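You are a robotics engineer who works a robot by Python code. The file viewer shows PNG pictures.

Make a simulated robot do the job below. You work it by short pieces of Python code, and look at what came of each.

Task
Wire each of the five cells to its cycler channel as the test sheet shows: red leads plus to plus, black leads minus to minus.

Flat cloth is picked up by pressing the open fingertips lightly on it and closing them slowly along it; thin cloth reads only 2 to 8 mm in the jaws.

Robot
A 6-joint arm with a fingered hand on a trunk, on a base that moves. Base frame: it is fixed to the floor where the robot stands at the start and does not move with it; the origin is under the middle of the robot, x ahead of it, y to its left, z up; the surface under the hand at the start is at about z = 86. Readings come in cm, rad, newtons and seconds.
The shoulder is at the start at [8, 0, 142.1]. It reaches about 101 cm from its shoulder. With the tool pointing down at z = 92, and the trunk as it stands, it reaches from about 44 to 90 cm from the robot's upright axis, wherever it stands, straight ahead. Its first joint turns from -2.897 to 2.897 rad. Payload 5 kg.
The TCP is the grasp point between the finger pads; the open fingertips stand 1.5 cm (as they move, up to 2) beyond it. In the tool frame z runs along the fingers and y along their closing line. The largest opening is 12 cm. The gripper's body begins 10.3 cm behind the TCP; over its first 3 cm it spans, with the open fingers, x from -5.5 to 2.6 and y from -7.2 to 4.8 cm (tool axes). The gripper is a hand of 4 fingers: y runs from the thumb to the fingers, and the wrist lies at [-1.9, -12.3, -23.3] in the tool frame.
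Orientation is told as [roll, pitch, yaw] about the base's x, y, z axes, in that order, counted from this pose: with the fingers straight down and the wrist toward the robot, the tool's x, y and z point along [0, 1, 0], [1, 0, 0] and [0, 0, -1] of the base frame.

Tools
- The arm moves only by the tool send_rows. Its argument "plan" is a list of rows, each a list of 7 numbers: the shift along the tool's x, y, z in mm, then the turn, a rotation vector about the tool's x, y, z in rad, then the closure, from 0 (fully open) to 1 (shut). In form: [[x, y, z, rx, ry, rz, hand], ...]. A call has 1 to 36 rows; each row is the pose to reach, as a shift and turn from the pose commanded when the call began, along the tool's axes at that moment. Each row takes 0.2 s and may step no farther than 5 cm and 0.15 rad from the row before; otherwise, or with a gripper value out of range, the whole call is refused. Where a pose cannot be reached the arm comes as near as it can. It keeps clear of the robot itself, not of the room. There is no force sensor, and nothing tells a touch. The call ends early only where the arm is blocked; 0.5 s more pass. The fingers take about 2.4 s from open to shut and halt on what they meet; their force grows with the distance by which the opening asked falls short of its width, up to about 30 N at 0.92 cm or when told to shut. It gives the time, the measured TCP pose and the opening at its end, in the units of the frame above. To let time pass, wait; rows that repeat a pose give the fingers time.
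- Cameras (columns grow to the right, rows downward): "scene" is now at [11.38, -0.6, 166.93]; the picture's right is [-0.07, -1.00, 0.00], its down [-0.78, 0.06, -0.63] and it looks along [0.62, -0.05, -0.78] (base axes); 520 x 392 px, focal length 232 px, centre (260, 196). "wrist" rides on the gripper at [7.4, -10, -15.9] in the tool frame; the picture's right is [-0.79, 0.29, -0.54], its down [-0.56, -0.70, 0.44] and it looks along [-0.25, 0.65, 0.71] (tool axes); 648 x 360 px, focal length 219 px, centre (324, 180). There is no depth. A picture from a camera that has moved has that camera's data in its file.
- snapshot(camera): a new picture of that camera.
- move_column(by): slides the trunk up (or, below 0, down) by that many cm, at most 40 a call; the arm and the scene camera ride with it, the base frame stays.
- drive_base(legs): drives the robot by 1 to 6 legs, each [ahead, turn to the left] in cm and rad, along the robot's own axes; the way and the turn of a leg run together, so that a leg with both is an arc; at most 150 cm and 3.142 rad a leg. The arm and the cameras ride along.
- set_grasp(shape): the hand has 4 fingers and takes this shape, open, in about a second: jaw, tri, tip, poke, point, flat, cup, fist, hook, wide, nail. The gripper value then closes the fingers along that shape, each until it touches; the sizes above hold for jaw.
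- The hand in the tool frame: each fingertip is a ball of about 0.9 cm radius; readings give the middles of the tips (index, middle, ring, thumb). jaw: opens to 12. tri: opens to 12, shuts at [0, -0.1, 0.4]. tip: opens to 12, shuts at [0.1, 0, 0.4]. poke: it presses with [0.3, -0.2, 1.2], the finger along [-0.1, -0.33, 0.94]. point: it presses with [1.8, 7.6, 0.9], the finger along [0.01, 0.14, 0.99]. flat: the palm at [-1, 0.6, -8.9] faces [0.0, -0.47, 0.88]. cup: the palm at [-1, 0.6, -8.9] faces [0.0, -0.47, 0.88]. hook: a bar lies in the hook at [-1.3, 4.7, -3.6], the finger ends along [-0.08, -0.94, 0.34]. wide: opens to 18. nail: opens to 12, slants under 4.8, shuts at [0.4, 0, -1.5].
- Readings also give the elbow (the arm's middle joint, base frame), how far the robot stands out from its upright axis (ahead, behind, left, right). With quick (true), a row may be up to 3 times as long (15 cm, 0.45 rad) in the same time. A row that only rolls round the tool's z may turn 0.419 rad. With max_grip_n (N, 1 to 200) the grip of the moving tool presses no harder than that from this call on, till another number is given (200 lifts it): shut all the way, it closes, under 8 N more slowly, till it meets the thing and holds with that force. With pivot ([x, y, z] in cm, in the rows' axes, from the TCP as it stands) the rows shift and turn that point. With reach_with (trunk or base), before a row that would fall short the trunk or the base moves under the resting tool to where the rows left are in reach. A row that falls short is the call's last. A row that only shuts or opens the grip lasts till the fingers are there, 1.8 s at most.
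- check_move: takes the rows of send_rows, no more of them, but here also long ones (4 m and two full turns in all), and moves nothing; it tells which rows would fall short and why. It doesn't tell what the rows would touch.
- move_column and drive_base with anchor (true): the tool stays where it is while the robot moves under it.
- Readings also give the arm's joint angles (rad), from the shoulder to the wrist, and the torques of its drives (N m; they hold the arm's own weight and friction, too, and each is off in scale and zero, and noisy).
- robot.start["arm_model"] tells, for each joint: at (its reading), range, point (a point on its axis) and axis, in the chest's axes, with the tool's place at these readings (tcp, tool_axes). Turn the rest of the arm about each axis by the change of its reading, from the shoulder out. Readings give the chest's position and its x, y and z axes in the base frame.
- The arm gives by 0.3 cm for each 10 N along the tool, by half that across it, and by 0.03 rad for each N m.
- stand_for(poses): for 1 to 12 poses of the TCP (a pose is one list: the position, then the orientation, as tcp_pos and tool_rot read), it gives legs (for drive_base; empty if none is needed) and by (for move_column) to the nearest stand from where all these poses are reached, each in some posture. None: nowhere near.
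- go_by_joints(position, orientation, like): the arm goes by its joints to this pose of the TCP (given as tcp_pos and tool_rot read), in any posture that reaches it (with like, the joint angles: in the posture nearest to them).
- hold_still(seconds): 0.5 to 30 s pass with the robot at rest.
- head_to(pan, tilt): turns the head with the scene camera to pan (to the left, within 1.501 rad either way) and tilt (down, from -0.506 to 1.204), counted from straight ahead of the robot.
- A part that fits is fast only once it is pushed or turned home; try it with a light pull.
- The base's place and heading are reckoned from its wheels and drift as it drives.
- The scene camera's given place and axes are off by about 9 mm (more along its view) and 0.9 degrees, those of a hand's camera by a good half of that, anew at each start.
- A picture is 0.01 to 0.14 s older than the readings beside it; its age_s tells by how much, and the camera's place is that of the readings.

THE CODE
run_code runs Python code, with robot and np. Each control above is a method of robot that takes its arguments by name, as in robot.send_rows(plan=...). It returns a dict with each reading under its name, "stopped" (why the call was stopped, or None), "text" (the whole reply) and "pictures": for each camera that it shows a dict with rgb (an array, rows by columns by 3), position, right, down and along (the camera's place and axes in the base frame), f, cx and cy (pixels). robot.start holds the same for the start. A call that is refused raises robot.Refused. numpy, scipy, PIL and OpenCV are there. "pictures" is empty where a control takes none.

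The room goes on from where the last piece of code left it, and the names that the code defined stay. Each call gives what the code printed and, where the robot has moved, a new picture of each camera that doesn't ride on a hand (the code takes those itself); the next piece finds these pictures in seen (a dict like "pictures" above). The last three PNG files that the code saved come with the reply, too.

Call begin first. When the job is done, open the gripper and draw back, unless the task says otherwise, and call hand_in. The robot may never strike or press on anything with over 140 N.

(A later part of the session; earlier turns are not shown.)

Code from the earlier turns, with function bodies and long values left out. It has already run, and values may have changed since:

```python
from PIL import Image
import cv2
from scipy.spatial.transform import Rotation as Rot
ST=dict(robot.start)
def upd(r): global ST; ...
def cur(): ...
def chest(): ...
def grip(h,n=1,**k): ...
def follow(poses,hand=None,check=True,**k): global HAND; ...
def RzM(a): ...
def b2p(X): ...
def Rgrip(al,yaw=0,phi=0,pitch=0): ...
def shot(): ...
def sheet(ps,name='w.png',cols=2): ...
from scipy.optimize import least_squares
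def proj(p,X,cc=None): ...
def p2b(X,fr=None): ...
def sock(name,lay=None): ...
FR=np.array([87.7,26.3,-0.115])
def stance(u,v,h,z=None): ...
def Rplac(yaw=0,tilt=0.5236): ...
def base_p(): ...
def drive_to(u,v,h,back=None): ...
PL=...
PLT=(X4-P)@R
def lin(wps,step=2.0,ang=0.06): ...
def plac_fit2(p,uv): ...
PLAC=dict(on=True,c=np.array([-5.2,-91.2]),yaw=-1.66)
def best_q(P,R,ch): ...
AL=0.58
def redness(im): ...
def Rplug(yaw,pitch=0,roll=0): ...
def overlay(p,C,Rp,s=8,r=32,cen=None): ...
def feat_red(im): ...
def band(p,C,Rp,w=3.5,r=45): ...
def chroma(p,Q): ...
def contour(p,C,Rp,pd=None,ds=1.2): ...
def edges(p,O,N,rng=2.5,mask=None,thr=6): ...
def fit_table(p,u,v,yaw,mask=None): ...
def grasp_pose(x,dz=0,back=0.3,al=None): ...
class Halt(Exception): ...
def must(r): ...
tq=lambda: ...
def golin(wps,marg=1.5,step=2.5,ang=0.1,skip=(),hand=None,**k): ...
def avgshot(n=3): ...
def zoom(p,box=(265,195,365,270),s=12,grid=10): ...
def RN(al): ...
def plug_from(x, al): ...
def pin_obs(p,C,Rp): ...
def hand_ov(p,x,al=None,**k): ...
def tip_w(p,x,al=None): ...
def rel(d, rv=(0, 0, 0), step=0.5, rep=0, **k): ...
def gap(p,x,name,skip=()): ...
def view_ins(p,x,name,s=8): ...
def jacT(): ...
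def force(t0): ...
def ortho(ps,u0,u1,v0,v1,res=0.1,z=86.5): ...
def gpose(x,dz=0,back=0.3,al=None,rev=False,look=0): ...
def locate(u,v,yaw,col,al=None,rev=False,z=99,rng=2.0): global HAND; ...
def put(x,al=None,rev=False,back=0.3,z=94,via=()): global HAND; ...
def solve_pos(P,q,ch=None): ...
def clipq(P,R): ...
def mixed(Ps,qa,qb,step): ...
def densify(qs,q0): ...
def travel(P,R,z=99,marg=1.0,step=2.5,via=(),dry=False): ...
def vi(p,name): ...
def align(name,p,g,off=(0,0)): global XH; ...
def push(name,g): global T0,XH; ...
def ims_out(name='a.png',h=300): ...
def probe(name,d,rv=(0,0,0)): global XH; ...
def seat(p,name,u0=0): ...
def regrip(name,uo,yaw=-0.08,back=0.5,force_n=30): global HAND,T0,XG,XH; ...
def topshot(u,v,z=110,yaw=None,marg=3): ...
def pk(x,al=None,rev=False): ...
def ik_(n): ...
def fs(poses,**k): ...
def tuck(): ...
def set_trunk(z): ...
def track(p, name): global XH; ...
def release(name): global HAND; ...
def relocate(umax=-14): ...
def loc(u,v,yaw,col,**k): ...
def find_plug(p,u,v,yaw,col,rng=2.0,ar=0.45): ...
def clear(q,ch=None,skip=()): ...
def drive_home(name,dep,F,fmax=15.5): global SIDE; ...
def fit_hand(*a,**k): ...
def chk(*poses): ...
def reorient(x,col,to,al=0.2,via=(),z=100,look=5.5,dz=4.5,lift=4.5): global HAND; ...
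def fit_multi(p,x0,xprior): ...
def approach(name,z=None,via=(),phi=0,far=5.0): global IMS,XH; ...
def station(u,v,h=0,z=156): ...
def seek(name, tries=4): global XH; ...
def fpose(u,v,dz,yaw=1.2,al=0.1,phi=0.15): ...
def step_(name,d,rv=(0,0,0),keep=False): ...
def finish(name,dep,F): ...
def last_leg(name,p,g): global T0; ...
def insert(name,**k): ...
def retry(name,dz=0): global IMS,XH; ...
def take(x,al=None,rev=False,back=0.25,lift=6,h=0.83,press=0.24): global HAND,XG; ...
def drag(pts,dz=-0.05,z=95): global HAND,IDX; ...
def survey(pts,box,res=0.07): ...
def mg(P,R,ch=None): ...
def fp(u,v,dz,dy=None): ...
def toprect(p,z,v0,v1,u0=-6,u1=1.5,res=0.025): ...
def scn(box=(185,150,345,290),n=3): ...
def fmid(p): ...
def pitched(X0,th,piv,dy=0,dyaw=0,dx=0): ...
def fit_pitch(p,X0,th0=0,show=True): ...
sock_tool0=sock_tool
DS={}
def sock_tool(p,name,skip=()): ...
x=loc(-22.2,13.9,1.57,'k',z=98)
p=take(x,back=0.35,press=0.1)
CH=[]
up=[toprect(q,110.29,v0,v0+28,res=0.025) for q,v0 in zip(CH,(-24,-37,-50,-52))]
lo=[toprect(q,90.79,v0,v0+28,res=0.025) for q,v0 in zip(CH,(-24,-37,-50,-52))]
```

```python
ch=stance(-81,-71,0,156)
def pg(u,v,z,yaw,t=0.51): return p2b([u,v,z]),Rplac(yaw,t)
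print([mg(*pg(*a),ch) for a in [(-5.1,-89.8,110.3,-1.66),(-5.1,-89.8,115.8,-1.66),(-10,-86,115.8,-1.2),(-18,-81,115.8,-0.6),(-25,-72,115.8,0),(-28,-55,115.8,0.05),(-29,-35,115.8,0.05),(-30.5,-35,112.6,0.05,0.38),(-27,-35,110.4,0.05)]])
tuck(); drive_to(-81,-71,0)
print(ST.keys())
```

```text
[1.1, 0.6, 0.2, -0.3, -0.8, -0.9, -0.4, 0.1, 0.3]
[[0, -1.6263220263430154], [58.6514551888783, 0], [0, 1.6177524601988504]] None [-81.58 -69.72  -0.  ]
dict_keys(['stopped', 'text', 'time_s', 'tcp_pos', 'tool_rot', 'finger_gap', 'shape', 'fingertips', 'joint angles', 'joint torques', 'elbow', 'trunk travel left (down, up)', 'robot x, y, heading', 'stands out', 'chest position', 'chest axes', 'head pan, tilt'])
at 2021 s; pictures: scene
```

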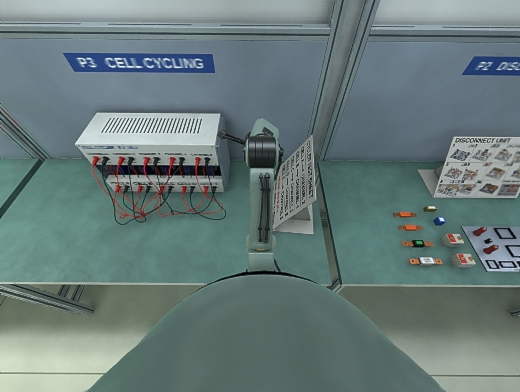

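```python
PP=[(-5.1,-89.8,110.3,-1.66),(-5.1,-89.8,115.8,-1.66),(-8,-86,115.8,-1.2),(-14,-81,115.8,-0.6),(-18,-76,115.8,0),(-25,-66,115.8,0.05),(-28,-52,115.8,0.05),(-29,-35,115.8,0.05),(-30.5,-35,112.6,0.05,0.38),(-27,-35,110.4,0.05)]
out=[]
for u in (-81,-85,-89,-93,-97):
  for v in (-90,-85,-80,-75,-70,-65):
    for z in (156,150,144,138):
      ch=stance(u,v,0,z); m=[mg(*pg(*a),ch) for a in PP]; out.append((min(m),u,v,z,m))
out.sort(reverse=True)
for o in out[:6]: print(o)
print([o for o in out if o[2]==-70][:4])
```

```text
(-0.3, -85, -85, 156, [0.9, 0.7, 0.5, 0.2, 0.0, -0.3, -0.1, 0.9, 1.1, 1.0])
(-0.4, -85, -80, 156, [0.8, 0.8, 0.6, 0.2, 0.0, -0.4, -0.3, 0.4, 0.7, 1.1])
(-0.5, -81, -90, 156, [0.6, 0.1, 0.0, -0.2, -0.2, -0.5, -0.2, 1.0, 1.1, 0.7])
(-0.5, -85, -75, 156, [0.5, 0.9, 0.7, 0.3, 0.0, -0.5, -0.5, 0.1, 0.5, 0.8])
(-0.6, -81, -85, 156, [0.6, 0.1, 0.1, -0.2, -0.3, -0.6, -0.4, 0.5, 0.8, 1.1])
(-0.7, -81, -80, 156, [0.8, 0.3, 0.1, -0.2, -0.3, -0.7, -0.6, 0.1, 0.5, 0.8])
[(-0.8, -81, -70, 156, [1.2, 0.6, 0.4, -0.0, -0.3, -0.8, -0.8, -0.4, 0.1, 0.2]), (-1.1, -85, -70, 150, [0.5, 0.8, 0.4, -0.1, -0.4, -1.1, -1.1, -0.6, -0.2, -0.0]), (-1.4, -81, -70, 150, [0.6, 0.2, -0.1, -0.5, -0.8, -1.4, -1.4, -0.9, -0.5, -0.3]), (-1.6, -85, -70, 144, [0.8, 0.4, 0.0, -0.5, -0.9, -1.6, -1.6, -1.1, -0.7, -0.5])]
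at 2021 s; pictures: none, as the robot has not moved
```

```python
ch=stance(-95,-69.7,0,156); print([mg(*pg(*a),ch) for a in [(-28,-77,115.8,0),(-28,-66,115.8,0.05)]+PP[6:]])
print([mg(*pg(*a)) for a in PP[:4]+[(-14.5,-77,115.8,0)]])
travel(p2b([-20,-52,114]),Rgrip(AL-0.1,0.5),z=114,marg=3,step=4); pa=avgshot(2)
sheet([toprect(pa,110.29,-52,-24,res=0.025),toprect(pa,90.79,-52,-24,res=0.025)],'a.png',1)
travel(p2b([-18,-58,116]),Rgrip(AL,-0.5),z=116,marg=3,step=4); pb=avgshot(2)
def placW(c=None,yaw=None):
    c=PLAC['c'] if c is None else c; yaw=PLAC['yaw'] if yaw is None else yaw
    return p2b((PL-[-16.02,-34.05,0])@RzM(yaw).T+[c[0],c[1],0])
def mark(p,X,s=2):
    im=np.array(Image.fromarray(p['rgb']).resize((p['rgb'].shape[1]*s,p['rgb'].shape[0]*s),Image.LANCZOS)); uv=proj(p,X)
    for i,a in enumerate(uv):
        q=tuple(int(round((t+0.5)*s)) for t in a); cv2.drawMarker(im,q,(255,0,255),cv2.MARKER_CROSS,10,1); cv2.putText(im,str(i),(q[0]+6,q[1]-6),0,0.5,(255,0,255),1)
    print(uv.round(1).tolist()); return Image.fromarray(im)
mark(pb,placW()).save('b.png')
```

```text
[0.1, 0.0, 0.2, 0.8, 1.0, 1.2]
[1.1, 0.7, 0.5, 0.0, 0.1]
Traceback (most recent call last):
  File "code197", line 5, in <module>
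    travel(p2b([-18,-58,116]),Rgrip(AL,-0.5),z=116,marg=3,step=4); pb=avgshot(2)
    ~~~~~~^^^^^^^^^^^^^^^^^^^^^^^^^^^^^^^^^^^^^^^^^^^^^^^^^^^^^^^
  File "code61", line 32, in travel
    if abs(q1[5])>2.0 or abs(q1[6])>2.99: raise Halt('goal beyond joint limits %s'%q1)
                                          ^^^^^^^^^^^^^^^^^^^^^^^^^^^^^^^^^^^^^^^^^^^^
Halt: goal beyond joint limits [-0.54  0.56  0.    1.46 -0.96 -2.16  2.31]
at 2025 s; pictures: scene, a.png
```

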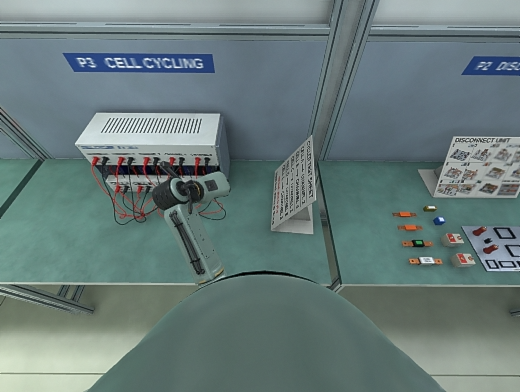

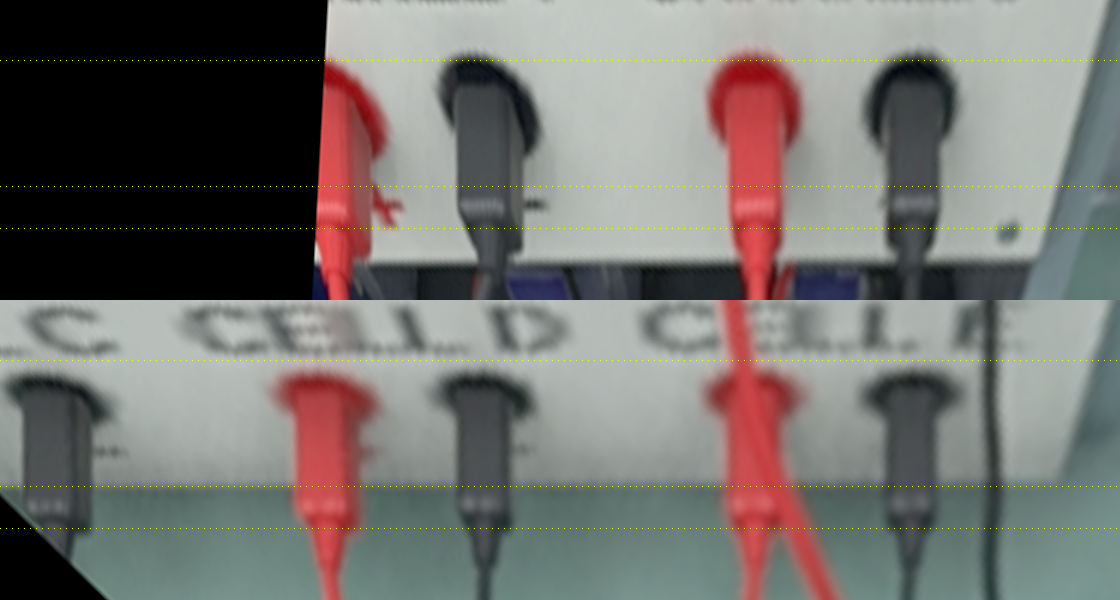

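```python
FR[:2]=p2b([-0.5,0.3,0])[:2]
def mark(p,X,s=2):
    im=np.array(Image.fromarray(p['rgb']).resize((p['rgb'].shape[1]*s,p['rgb'].shape[0]*s),Image.LANCZOS)); uv=proj(p,X)
    for i,a in enumerate(uv):
        q=tuple(int(round((t+0.5)*s)) for t in a); cv2.drawMarker(im,q,(255,0,255),cv2.MARKER_CROSS,10,1); cv2.putText(im,str(i),(q[0]+6,q[1]-6),0,0.5,(255,0,255),1)
    print(uv.round(1).tolist()); return Image.fromarray(im)
def placW(c=None,yaw=None):
    c=PLAC['c'] if c is None else c; yaw=PLAC['yaw'] if yaw is None else yaw
    return p2b((PL-[-16.02,-34.05,0])@RzM(yaw).T+[c[0],c[1],0])
ch=stance(-95,-69.7,0,156)
for t in (0.51,0.38):
    for a in [(-28,-77,115.8,0),(-28,-66,115.8,0.05),(-28,-52,115.8,0.05),(-29,-35,115.8,0.05)]: print(t,best_q(*pg(*a,t),ch))
for a in PP[:4]+[(-14.5,-77,115.8,0)]: print(best_q(*pg(*a),chest()))
travel(p2b([-20,-62,116]),Rgrip(0.3,0.3),z=116,marg=3,step=4); pb=avgshot(2)
mark(pb,placW()).save('b.png')
```

```text
0.51 [ 0.15  0.71  0.    1.42  0.02 -1.99 -0.14]
0.51 [-0.03  0.69  0.    1.44  0.   -2.   -0.02]
0.51 [-0.26  0.74  0.    1.35 -0.03 -1.96  0.2 ]
0.51 [-0.51  0.89  0.    1.04 -0.06 -1.82  0.44]
0.38 [ 0.16  0.63  0.    1.56  0.05 -1.93 -0.14]
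0.38 [-0.03  0.62  0.    1.59  0.01 -1.94 -0.02]
0.38 [-0.27  0.66  0.    1.5  -0.06 -1.9   0.19]
0.38 [-0.53  0.8   0.    1.22 -0.13 -1.79  0.44]
[ 0.3   0.93  0.    0.81 -0.13 -1.71  1.34]
[ 0.3   0.96  0.    0.92 -0.14 -1.84  1.32]
[ 0.27  0.85  0.    1.13 -0.12 -1.9   0.89]
[ 0.22  0.7   0.    1.43 -0.06 -2.01  0.36]
[ 0.15  0.7   0.    1.43  0.02 -2.   -0.14]
[[275.0, 35.8], [418.1, 136.7], [220.3, 152.4], [322.5, 250.4], [275.6, 127.0], [365.2, 202.4]]
at 2027 s; pictures: scene, b.png
```

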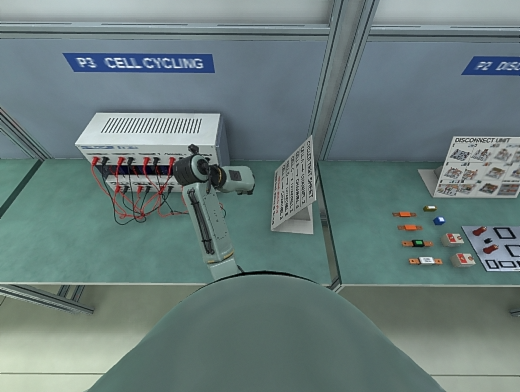

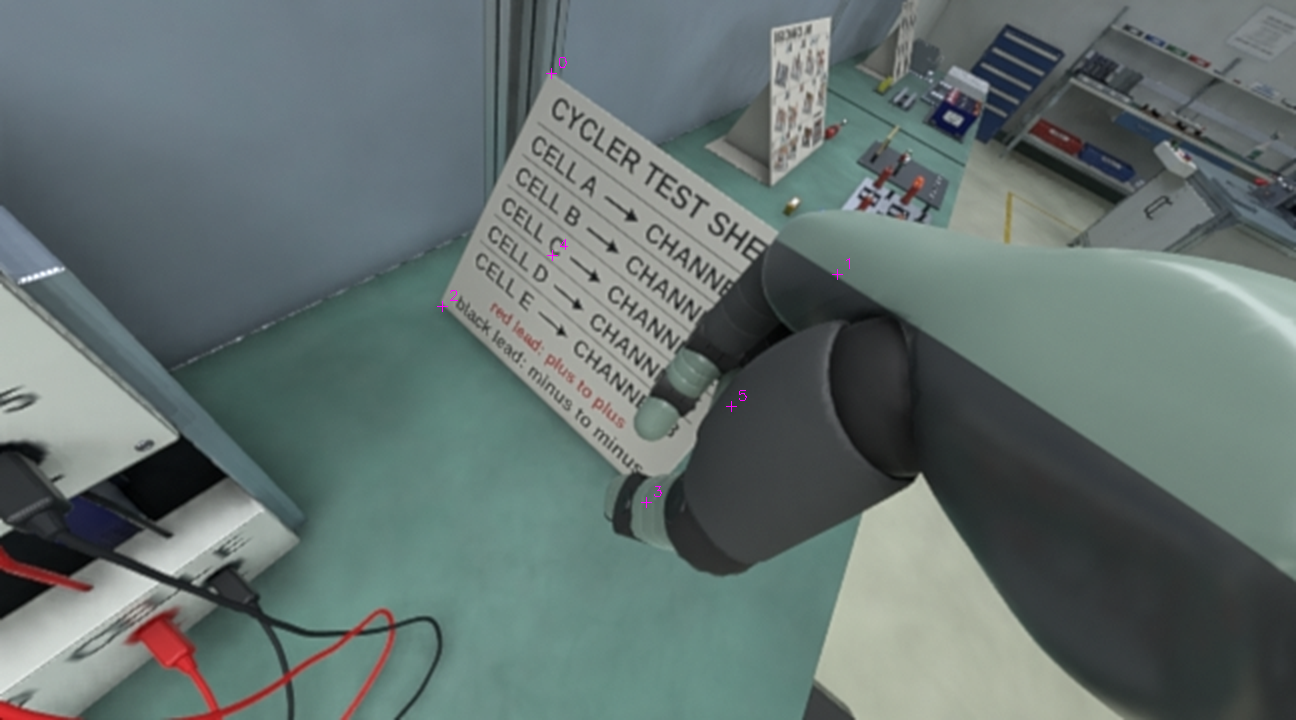

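```python
r=upd(robot.set_grasp(shape='jaw')); HAND=0.5; grip(0.5,2)
yw=-1.66; fr_=np.array([-np.cos(yw),-np.sin(yw),0]); top=np.array([-5.2,-91.2,112.8])
dn=lambda t:fr_*np.sin(t)+[0,0,-np.cos(t)]
G0=top+2.8*dn(0.51); pre=top-5*dn(0.51)
golin([(p2b([-18,-68,122]),Rplac(-1.2,0.3)),(p2b([-7,-86,122]),Rplac(yw,0.45)),(p2b(pre),Rplac(yw,0.51))],marg=1.5,step=3)
p=avgshot(2); mark(p,np.r_[placW(),[p2b(top)]]).save('b.png'); print(ST['fingertips'],ST['finger_gap'])
```

```text
Traceback (most recent call last):
  File "code199", line 5, in <module>
    golin([(p2b([-18,-68,122]),Rplac(-1.2,0.3)),(p2b([-7,-86,122]),Rplac(yw,0.45)),(p2b(pre),Rplac(yw,0.51))],marg=1.5,step=3)
    ~~~~~^^^^^^^^^^^^^^^^^^^^^^^^^^^^^^^^^^^^^^^^^^^^^^^^^^^^^^^^^^^^^^^^^^^^^^^^^^^^^^^^^^^^^^^^^^^^^^^^^^^^^^^^^^^^^^^^^^^^^
  File "code49", line 6, in golin
    if np.abs(Q[:,5]).max()>2.0 or np.abs(Q[:,6]).max()>2.99 or np.abs(Q[:,4]).max()>2.85 or (len(Q)>1 and np.abs(np.diff(Q,axis=0)).max()>0.9): raise Halt('joint limits %s'%Q[[0,len(Q)//2,-1]])
                                                                                                                                                 ^^^^^^^^^^^^^^^^^^^^^^^^^^^^^^^^^^^^^^^^^^^^^^^^^
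Halt: joint limits [[-0.33  0.37  0.    1.96 -0.66 -2.01  1.28]
 [ 0.08  0.74  0.    1.56 -0.33 -2.21  1.15]
 [ 0.35  1.    0.    0.87 -0.14 -1.83  1.27]]
at 2030 s; pictures: scene
```

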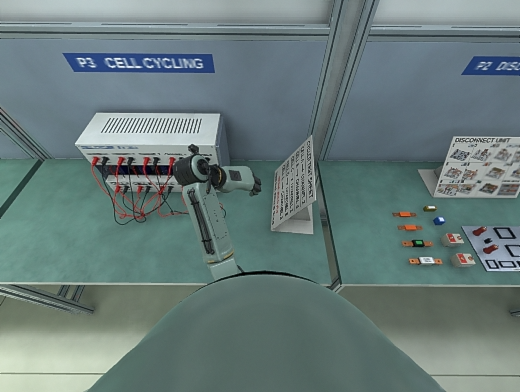

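```python
travel(p2b(pre),Rplac(yw,0.51),z=121,via=[[-11,-76,121]],dry=True)
travel(p2b(pre),Rplac(yw,0.51),z=121,via=[[-11,-76,121]],marg=0.5,step=3)
p=avgshot(2); mark(p,np.r_[placW(),[p2b(top)]]).save('b.png'); print(ST['fingertips'],ST['finger_gap'])
```

```text
{'table': (28.3, 'upper'), 'cycler': (20.7, 'tip'), 'wall': (17.5, 'cam'), 'plac': (3.7, 'tip'), 'leads': (21.1, 'tip')} {'table': (28.3, 'upper'), 'cycler': (20.7, 'tip'), 'wall': (17.7, 'cam'), 'plac': (6.2, 'tip'), 'leads': (23.1, 'tip')} 23.161729561447572 21
[[114.6, 134.1], [415.3, 312.6], [137.4, 235.3], [299.9, 315.9], [205.0, 150.8], [342.5, 238.7], [294.6, 240.9]]
[[0.83, 3.9, 0.48], [-1.33, 3.83, 0.44], [-3.55, 3.88, 0.12], [0.01, -4.03, 0.28]] 5.99
at 2034 s; pictures: scene, b.png
```

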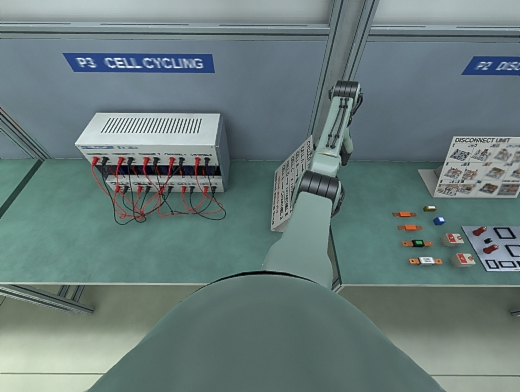

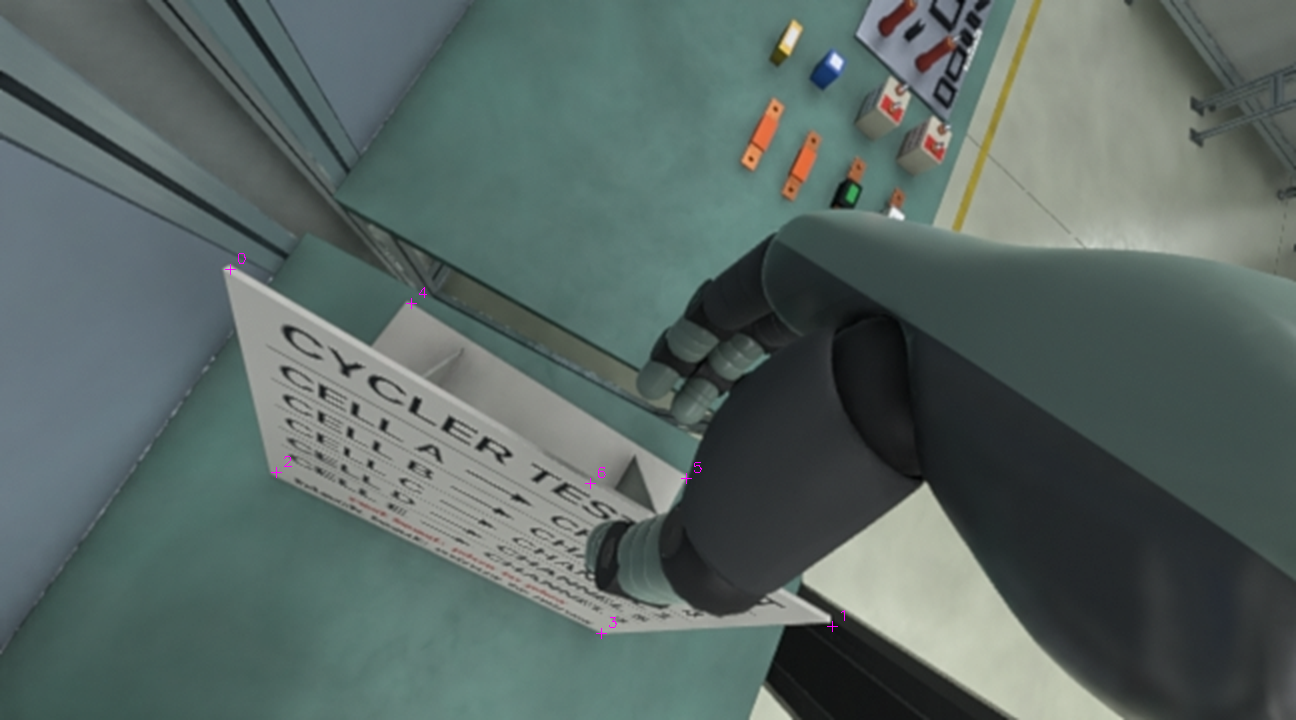

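```python
G0=G0+[0.15,-0.1,0]
must(follow(lin([(p2b(G0),Rplac(yw,0.51))],step=1.2))); HAND=1.0; grip(1.0,3,max_grip_n=25); print(ST['finger_gap'],ST['fingertips']); pg0=shot()
PLAC['on']=False
E_=top+30.5*dn(0.514)     # front bottom edge
L_=np.linalg.norm(G0-E_)
arc=[(p2b(E_-L_*dn(t)),Rplac(yw,t)) for t in (0.47,0.43,0.39)]
G1=E_-L_*dn(0.39); print(G1)
must(follow(lin(arc+[(p2b(G1+[0,0,3.5]),Rplac(yw,0.38))],step=0.8))); p=avgshot(2); print(ST['finger_gap'])
P,R=pg0['tcp']; PLT2=(placW()-P)@R; P,R=p['tcp']
mark(p,P+PLT2@R.T).save('b.png')
```

```text
0.01 [[0.73, 0.54, 0.37], [-1.39, 0.62, 0.41], [-3.58, 0.64, 0.04], [0.01, -0.99, 0.28]]
[ -4.8  -86.77 111.9 ]
0.01
[[98.3, 50.9], [486.6, 313.2], [136.8, 221.4], [320.2, 316.5], [214.3, 126.8], [366.4, 230.0]]
at 2043 s; pictures: scene, b.png
```

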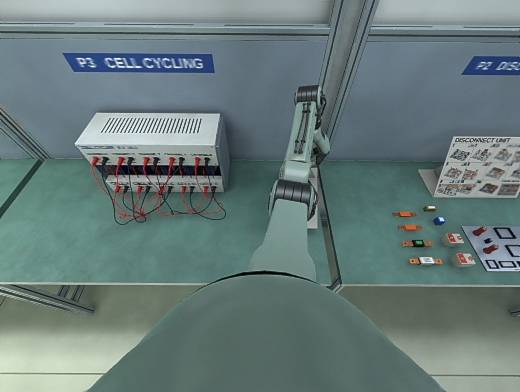

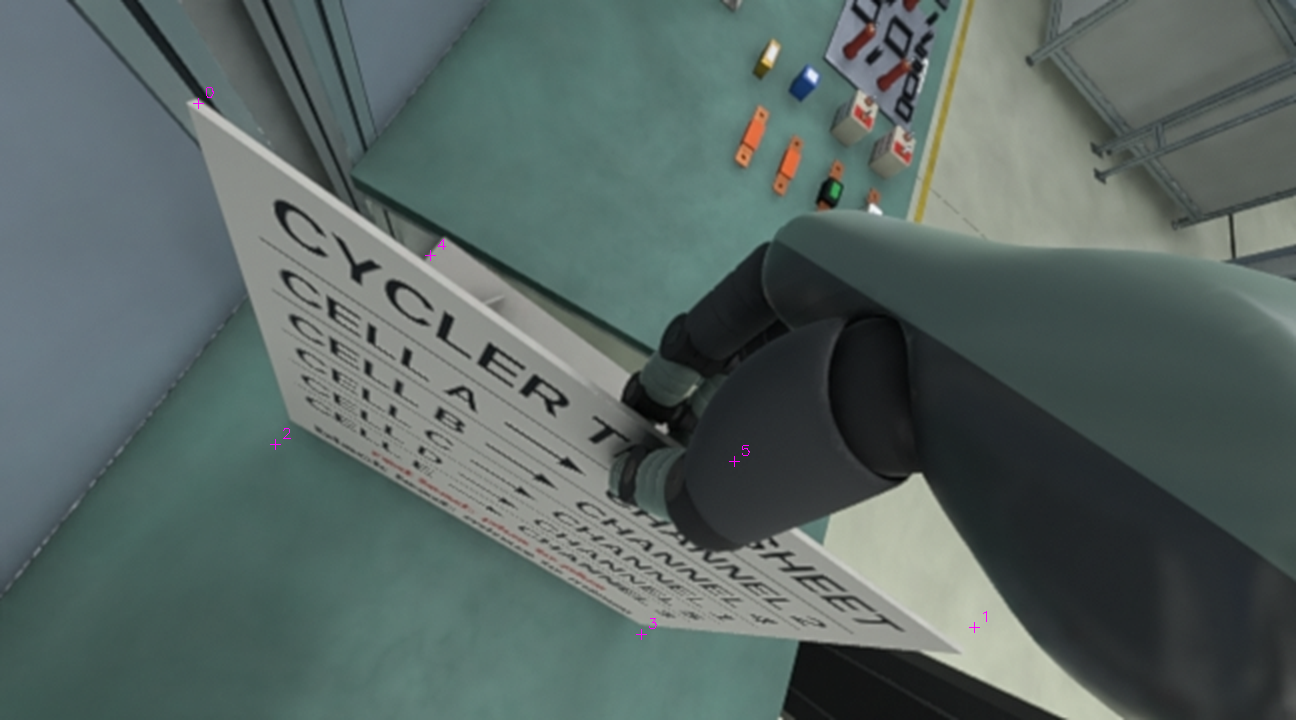

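```python
PLT=PLT2.copy()
c=lambda *a:[(x/2-0.25,y/2-0.25) for x,y in a]
X=plac_fit2(p,c((187,103),(961,652),(291,420),(648,626))); print(b2p(X).round(1))
P,R=p['tcp']; PLT=(X-P)@R
def corners(a): P,R=pg(*a); return b2p(P+PLT@R.T)
PATH=[(-8,-84,115.8,-1.2,0.38),(-13,-80,115.8,-0.6,0.38),(-15,-77,115.8,0,0.38)]
for a in PATH: print(a,mg(*pg(*a)),corners(a).round(1).tolist())
```

```text
fit [-0.06  0.04 -0.03  0.72  0.36 -0.31] 4.3
[[ 13.9 -89.9 117.2]
 [-21.8 -85.  118.6]
 [ 14.1 -80.3  88.2]
 [-21.6 -75.4  89.6]
 [ 11.6 -99.   91.8]
 [-24.  -94.1  93.2]]
(-8, -84, 115.8, -1.2, 0.38) 0.4 [[9.8, -78.3, 117.6], [-24.3, -90.0, 118.7], [5.9, -69.6, 88.6], [-28.2, -81.2, 89.8], [12.1, -87.4, 92.3], [-22.0, -99.1, 93.4]]
(-13, -80, 115.8, -0.6, 0.38) 0.3 [[-1.5, -65.3, 117.6], [-23.0, -94.1, 118.7], [-9.7, -60.3, 88.6], [-31.2, -89.1, 89.8], [5.5, -71.5, 92.3], [-16.0, -100.3, 93.4]]
(-15, -77, 115.8, 0, 0.38) 0.2 [[-13.8, -58.4, 117.6], [-15.3, -94.3, 118.7], [-23.4, -58.9, 88.6], [-24.9, -94.8, 89.8], [-4.5, -59.5, 92.3], [-6.0, -95.5, 93.4]]
at 2043 s; pictures: none, as the robot has not moved
```

```python
PATH=[(-8,-84,116.3,-1.2,0.38),(-13,-80,116.3,-0.6,0.36),(-15,-77,116.3,0.03,0.36)]
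print([mg(*pg(*a)) for a in PATH])
must(follow(lin([pg(*a) for a in PATH],step=1.2,ang=0.05))); p=avgshot(2); print(ST['finger_gap'])
P,R=p['tcp']; mark(p,P+PLT@R.T).save('b.png')
```

```text
[0.4, 0.3, 0.2]
0.01
[[89.4, 50.6], [479.7, 324.5], [145.7, 210.6], [318.6, 311.6], [220.5, 121.2], [369.2, 228.9]]
at 2051 s; pictures: scene, b.png
```

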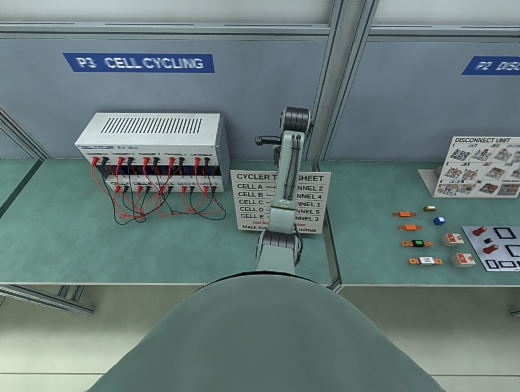

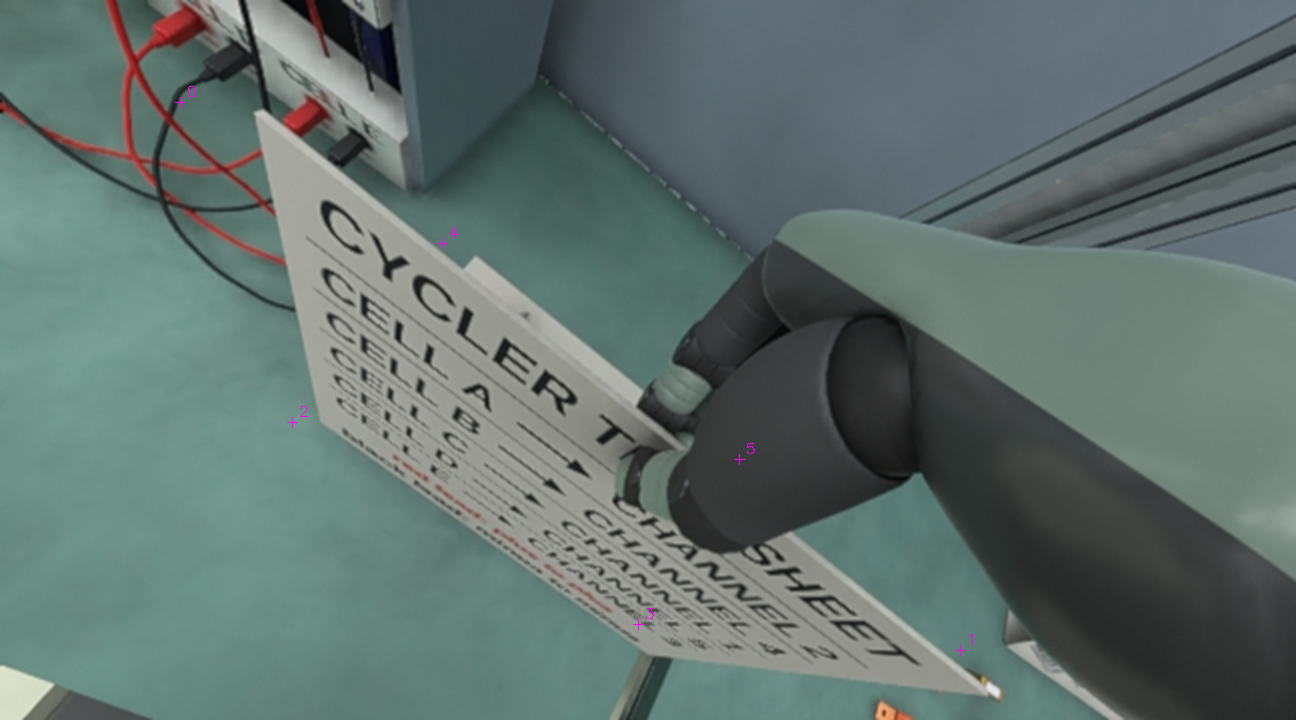

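```python
def pfit(p,uv,idx):
    P,R=p['tcp']; X0=P+PLT@R.T
    def X(x): return (X0-P)@Rot.from_rotvec(x[:3]).as_matrix().T+P+x[3:]
    s=least_squares(lambda x:(proj(p,X(x)[list(idx)])-np.array(uv)).ravel(),np.zeros(6)); print('fit',s.x,np.abs(s.fun).max().round(1)); return X(s.x)
X=pfit(p,c((257,112),(985,695),(322,422),(650,655),(476,257)),(0,1,2,3,4)); print(b2p(X).round(1), b2p(p['tcp'][0]))
P,R=p['tcp']; print(((X-P)@R).round(1)); print(ST['fingertips'])
```

```text
fit [-0.06  0.02 -0.08 -0.02 -0.68  0.11] 2.1
[[-13.  -59.  117. ]
 [-16.3 -94.7 120.2]
 [-22.3 -60.7  88. ]
 [-25.6 -96.4  91.2]
 [ -3.5 -62.1  91.9]
 [ -6.8 -97.8  95.1]] [-15.1  -76.91 116.18]
[[ 17.9   2.1  -1.7]
 [-17.7  -3.   -3.2]
 [ 16.4   3.5  28.8]
 [-19.2  -1.6  27.3]
 [ 14.5  19.7  18.5]
 [-21.1  14.6  17.1]]
[[0.73, 0.64, 0.4], [-1.43, 0.48, 0.44], [-3.54, 0.2, -0.01], [0.01, -1.0, 0.35]]
at 2051 s; pictures: none, as the robot has not moved
```

```python
P,R=p['tcp']; PLT=(X-P)@R
r=upd(robot.drive_base(legs=[[-13.5,0]])); print(r['stopped'],base_p(),b2p(cur()[0]),ST['finger_gap'])
PATH=[(-28.5,-66,116.5,0.08,0.34),(-29,-52,116.8,0.1,0.34),(-29.5,-35,116.8,0.1,0.34)]
print([mg(*pg(*a)) for a in PATH]); print(corners(PATH[-1]).round(1))
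p=shot(); P,R=p['tcp']; mark(p,P+PLT@R.T).save('b.png')
```

```text
None [-94.47 -70.31   0.  ] [-28.34 -76.92 116.26] 0.01
[0.2, 0.3, 0.8]
[[-28.7 -16.9 117.7]
 [-29.5 -52.8 120.8]
 [-37.4 -19.3  88.5]
 [-38.1 -55.1  91.6]
 [-18.6 -19.3  92.8]
 [-19.4 -55.2  95.8]]
[[129.4, 56.1], [494.2, 348.1], [161.9, 211.2], [323.0, 326.9], [238.4, 129.7], [378.7, 243.3]]
at 2053 s; pictures: scene, b.png
```

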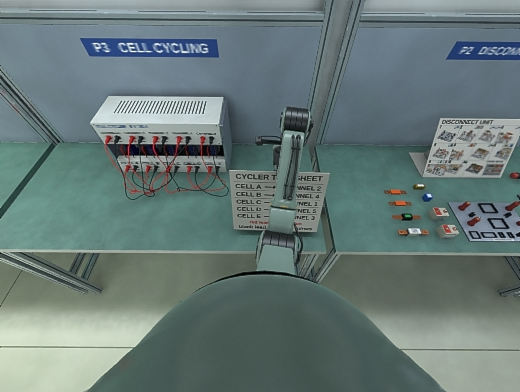

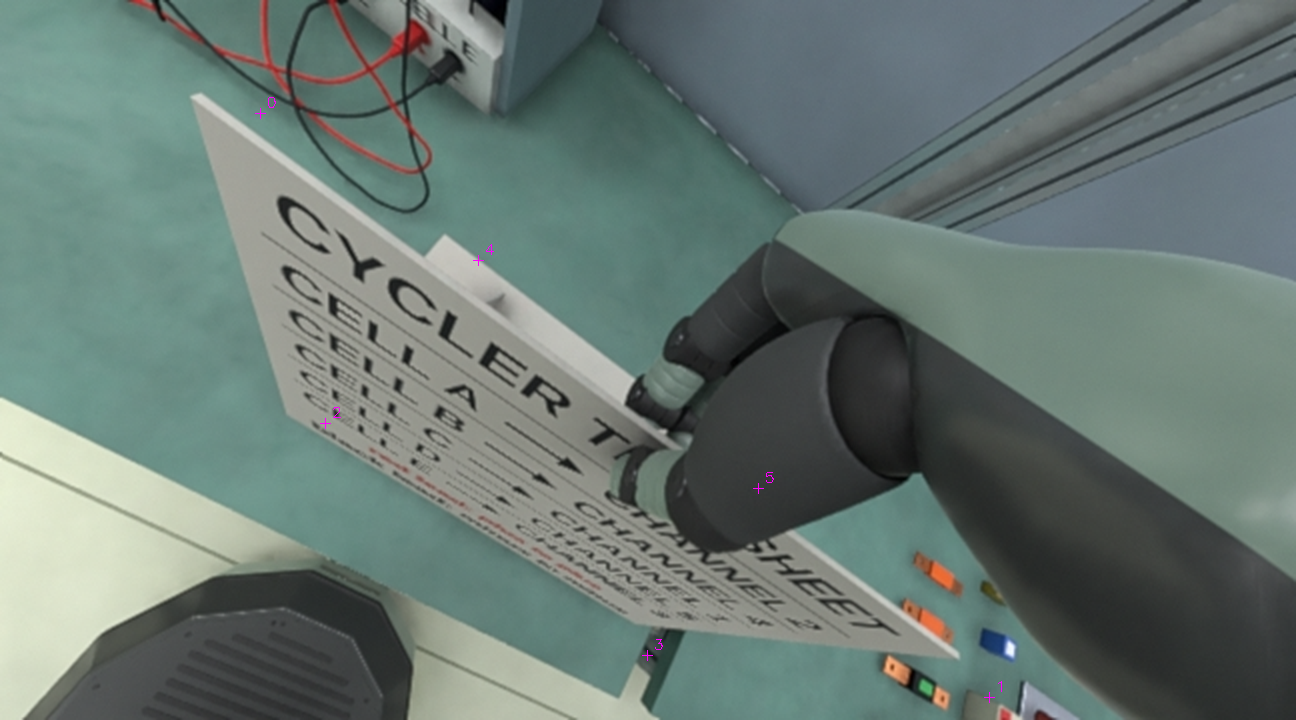

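```python
PATH=[(-28.5,-66,116.5,0.08,0.36),(-29,-52,116.5,0.1,0.37),(-29.5,-35,116.5,0.1,0.38)]
print([mg(*pg(*a)) for a in PATH])
ps=lin([pg(*a) for a in PATH],step=0.1,ang=0.01); n=len(ps); idx=np.unique(np.round((n-1)*(1-np.cos(np.linspace(0,np.pi,37)[1:]))/2).astype(int))
must(follow([ps[i] for i in idx])); upd(robot.hold_still(seconds=2))
A_=[]
for k in range(3):
    A_.append(shot()); upd(robot.hold_still(seconds=0.5))
p=A_[-1]; P,R=p['tcp']; mark(p,P+PLT@R.T).save('b.png'); Image.fromarray(np.mean([q['rgb'] for q in A_],0).astype(np.uint8)).save('a.png'); print(ST['finger_gap'])
```

```text
[0.2, 0.3, 0.8]
[[128.0, 55.0], [494.3, 347.6], [161.3, 211.0], [322.8, 326.5], [237.9, 129.3], [378.5, 242.9]]
0.01
at 2067 s; pictures: scene, b.png, a.png
```

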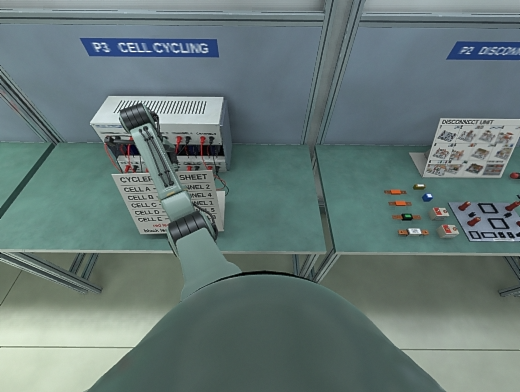

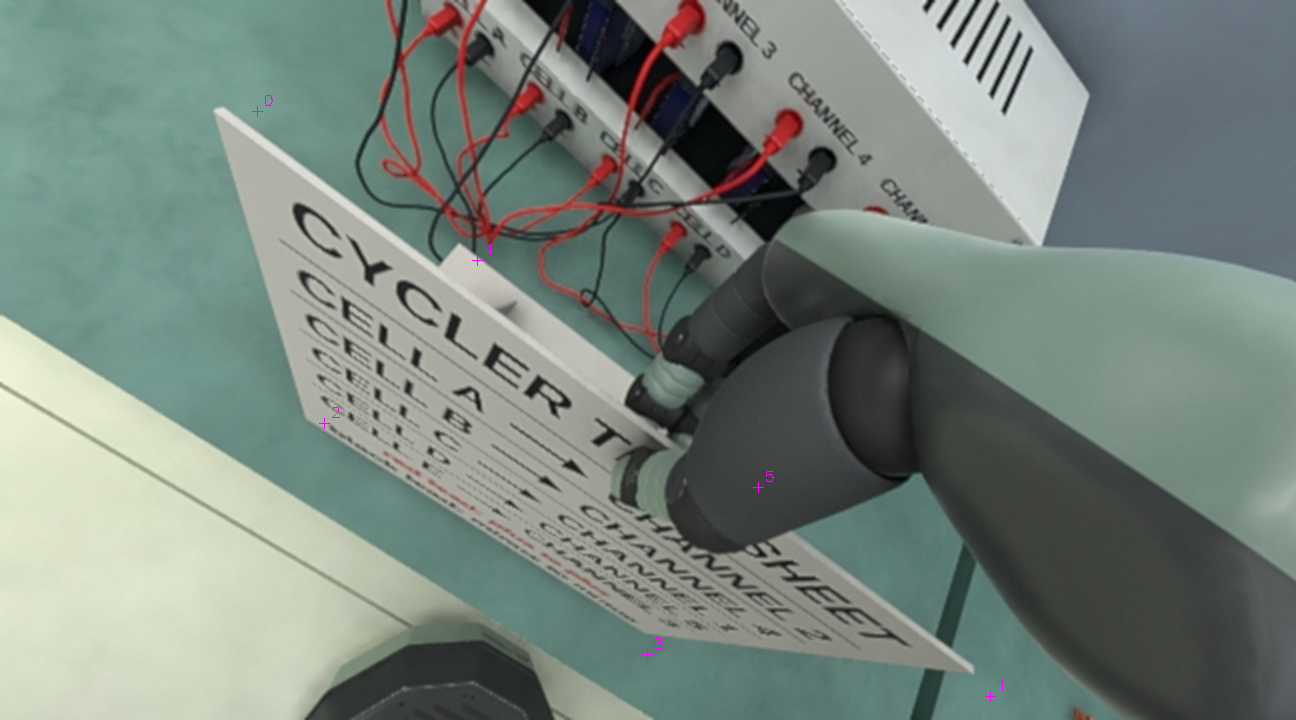

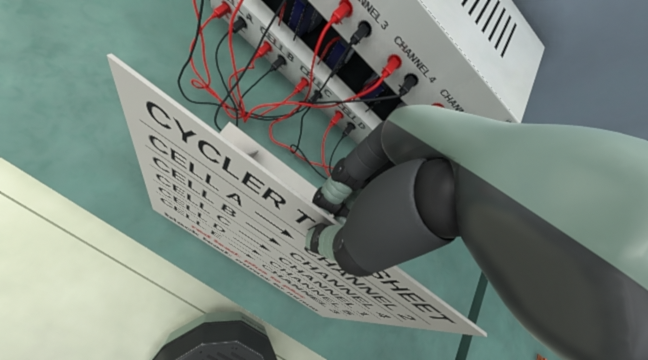

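```python
X=pfit(p,c((216,112),(973,671),(305,418),(649,633),(459,243)),(0,1,2,3,4)); print(b2p(X).round(1), b2p(p['tcp'][0]))
P,R=p['tcp']; PLT=(X-P)@R
sheet([toprect(p,110.29,-44,-16,res=0.025),toprect(p,90.79,-40,-12,res=0.025)],'a.png',1)
```

```text
fit [ 0.05 -0.02  0.05 -0.13 -0.06  0.03] 2.8
[[-29.9 -17.1 118.3]
 [-28.6 -53.1 119.6]
 [-39.1 -18.5  89.2]
 [-37.8 -54.5  90.5]
 [-20.3 -17.7  93. ]
 [-18.9 -53.7  94.4]] [-29.55 -35.07 116.46]
at 2067 s; pictures: a.png
```

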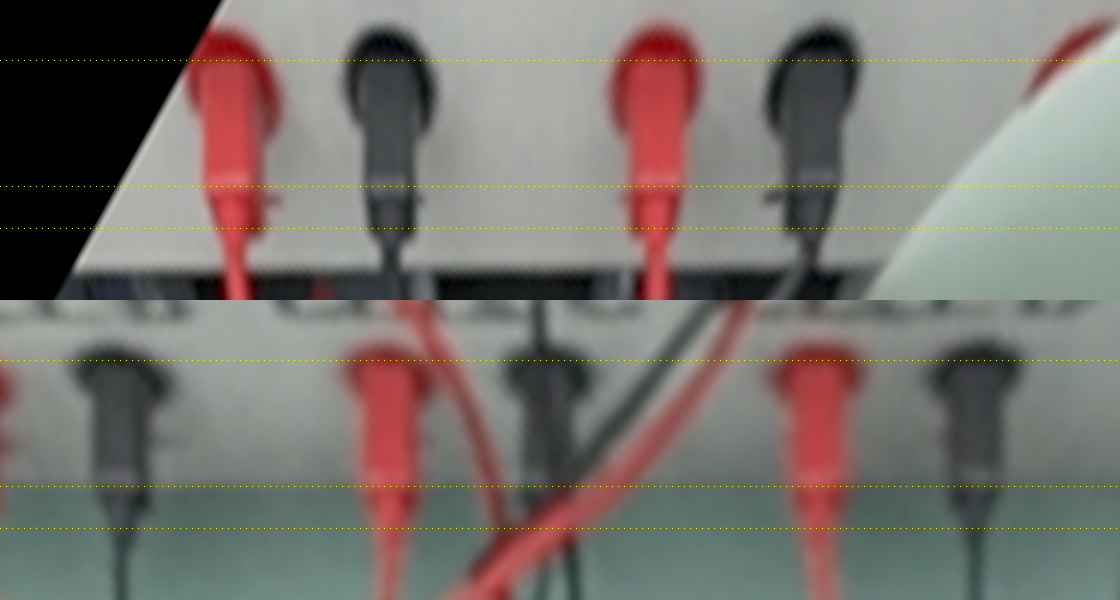

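```python
y_=0.065; E0=np.array([-40.8,-34.1,86.2]); L_=28.05
def ga(t,dz=0,dv=0): return E0+[L_*np.sin(t),dv,L_*np.cos(t)+dz]
W=[(p2b(ga(0.323,2.6,1.0)),Rplac(y_,0.38)),(p2b(ga(0.323,0.65,1.0)),Rplac(y_,0.38))]
print([mg(*a) for a in W]); must(follow(lin(W,step=0.4)))
W=[(p2b(ga(0.33,-0.05,0.2)),Rplac(y_,0.38))]+[(p2b(ga(t+0.017,-0.1)),Rplac(y_,0.38+(t-0.31)*0.65)) for t in (0.36,0.41,0.46,0.505)]
must(follow(lin(W,step=0.5))); p=avgshot(2); P,R=p['tcp']; print(b2p(P))
mark(p,placW([-40.8+15.01,-34.3],0)).save('b.png')
```

```text
[0.7, 0.9]
[-27.09 -34.1  110.44]
[[115.1, 41.9], [483.8, 322.9], [136.1, 215.0], [314.5, 320.8], [219.1, 124.9], [364.9, 235.4]]
at 2074 s; pictures: scene, b.png
```

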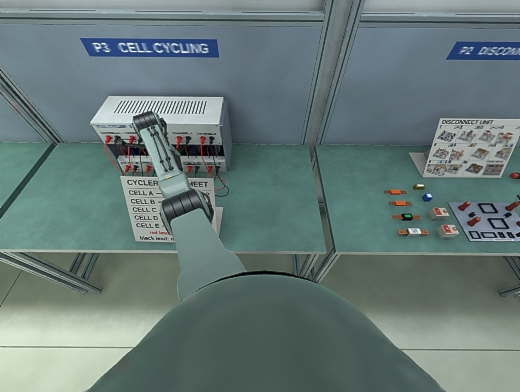

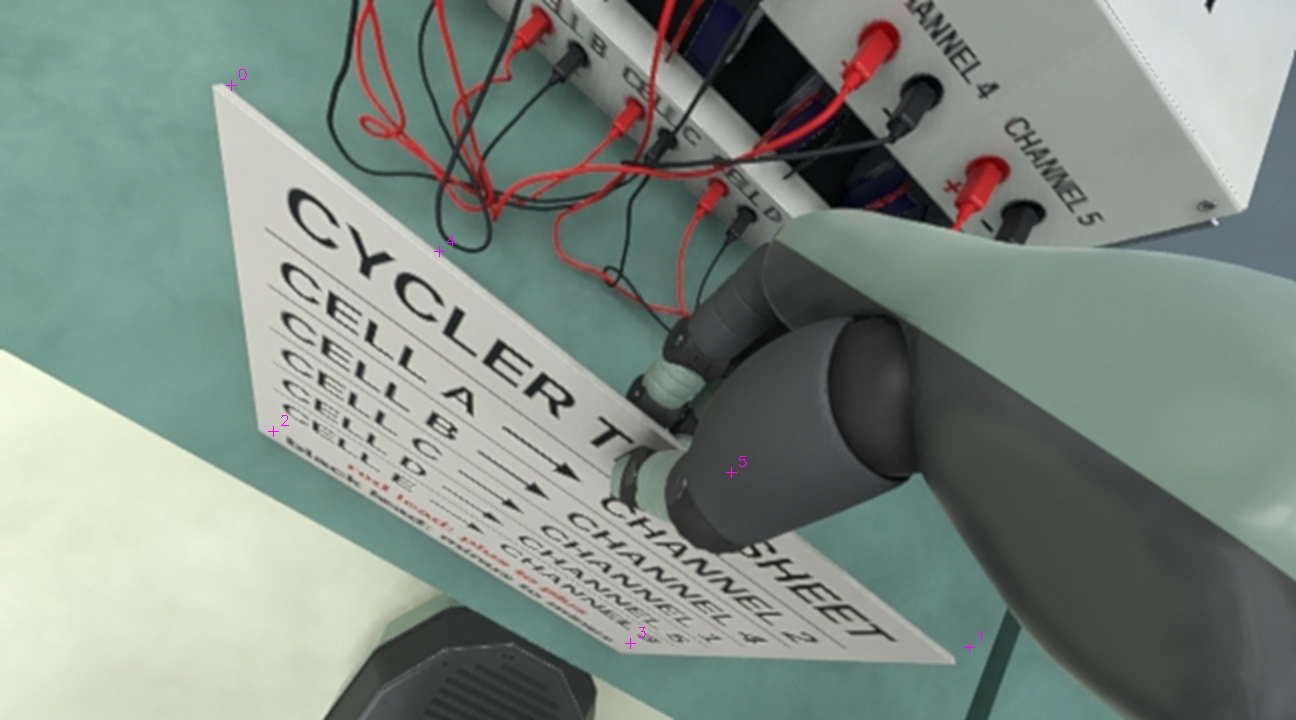

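```python
X=pfit(p,c((213,88),(955,663),(259,430),(625,654)),(0,1,2,3)); print(b2p(X).round(1), b2p(p['tcp'][0]))
def flatfit(p,uv,idx,x0):
    s=least_squares(lambda x:(proj(p,placW(x[:2],x[2])[list(idx)])-np.array(uv)).ravel(),x0); print('flat',s.x,np.abs(s.fun).max().round(1)); return s.x
flatfit(p,c((213,88),(955,663),(259,430),(625,654)),(0,1,2,3),[-26,-34,0])
```

```text
fit [ 0.05  0.09 -0.02 -0.19  0.27 -0.07] 2.9
[[-26.2 -16.  112.7]
 [-26.8 -52.  112.8]
 [-41.4 -15.8  86.2]
 [-42.  -51.8  86.3]
 [-22.1 -16.2  85.9]
 [-22.7 -52.2  86.1]] [-27.09 -34.1  110.44]
flat [-26.5  -34.08  -0.02] 2.6
at 2074 s; pictures: none, as the robot has not moved
```

```python
HAND=0.5; grip(0.5,3); yw=0; fr_=np.array([-1.,0,0])
P,R=cur(); must(follow(lin([(P-8.5*R[:,2],R)],step=1.2)))
PLAC.update(on=True,c=np.array([-26.5,-34.08]),yaw=-0.02)
p=avgshot(2); mark(p,placW()).save('b.png')
def pp(d,z=90.0,v=-33.8,t=-0.6):   # TCP when the fingertips touch the face of a placard whose top edge is at u=d
    return p2b([d-15.01+(z-86.2)*0.564-1.75/0.873,v,z]),Rplac(0,t)
chk(pp(-29),pp(-26.5),pp(-17))
P1,R1=pp(-29.5,z=92); travel(P1,R1,z=118,via=[[-38,-34,119]],dry=True)
```

```text
[[121.6, 133.1], [405.6, 330.6], [134.3, 231.1], [289.9, 324.2], [208.5, 151.8], [338.3, 248.5]]
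(array([-1.06,  0.11,  1.17, -1.37, -1.01,  1.72]), np.float64(2.02), {'plac': (1.9, 'tip')})
(array([-1.  ,  0.14,  1.12, -1.38, -0.95,  1.72]), np.float64(1.92), {'plac': (-0.3, 'tip')})
(array([-0.83,  0.32,  0.86, -1.49, -0.78,  1.79]), np.float64(1.28), {'plac': (-7.2, 'fing')})
{'table': (3.6, 'tip'), 'cycler': (16.0, 'fing'), 'wall': (37.4, 'hand'), 'plac': (2.1, 'tip'), 'leads': (14.5, 'fing')} {'table': (29.6, 'tip'), 'cycler': (17.0, 'hand'), 'wall': (37.4, 'hand'), 'plac': (3.5, 'tip'), 'leads': (15.8, 'fing')} 11.038115226307315 29
at 2079 s; pictures: scene, b.png
```

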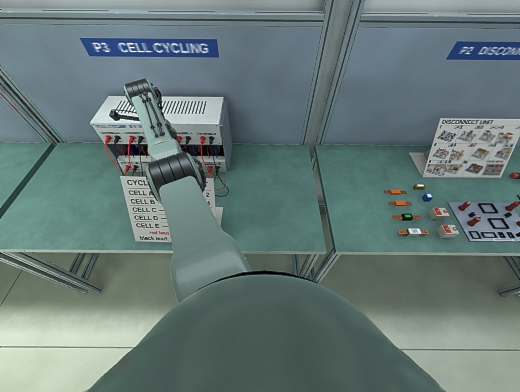

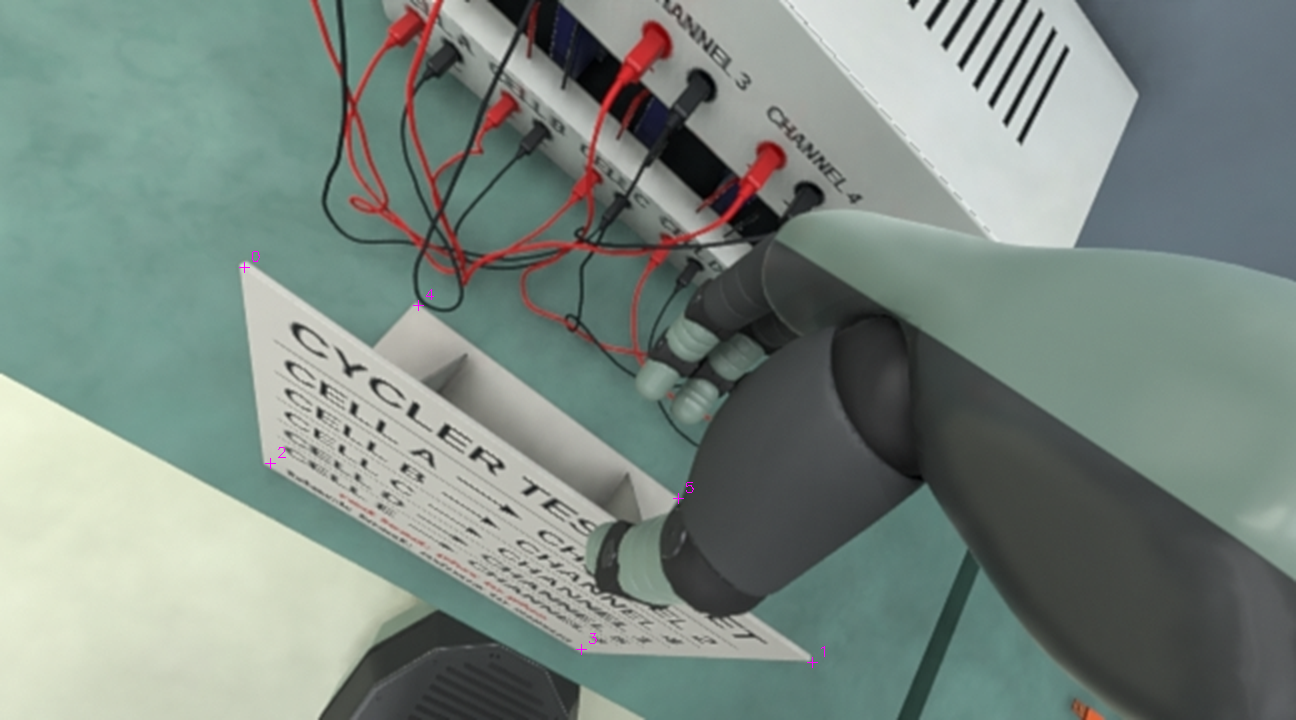

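```python
HAND=0.95; grip(0.95,2)
travel(*pp(-30,z=92),z=119,via=[[-38,-34,119.5]],marg=1.0,step=3)
must(follow(lin([pp(-27.5)],step=0.8))); T0=tq()
must(follow(lin([pp(-21.5)],step=0.4))); print('F',force(T0).round(1))
p=avgshot(2); mark(p,placW([-21.5,-34.08],-0.02)).save('b.png')
s=robot.snapshot(camera='scene')['pictures']['scene']; mark(s,placW([-21.5,-34.08],-0.02),5).crop((400,450,1300,1300)).save('a.png')
```

```text
F [ 0.2  0.3 -0.8]
[[309.3, -79.1], [508.6, 125.4], [82.6, 134.6], [433.9, 339.2], [206.7, 121.0], [379.7, 238.6]]
[[123.1, 166.5], [214.2, 168.1], [139.3, 231.7], [219.1, 233.4], [151.9, 196.9], [224.0, 198.3]]
at 2094 s; pictures: scene, b.png, a.png
```

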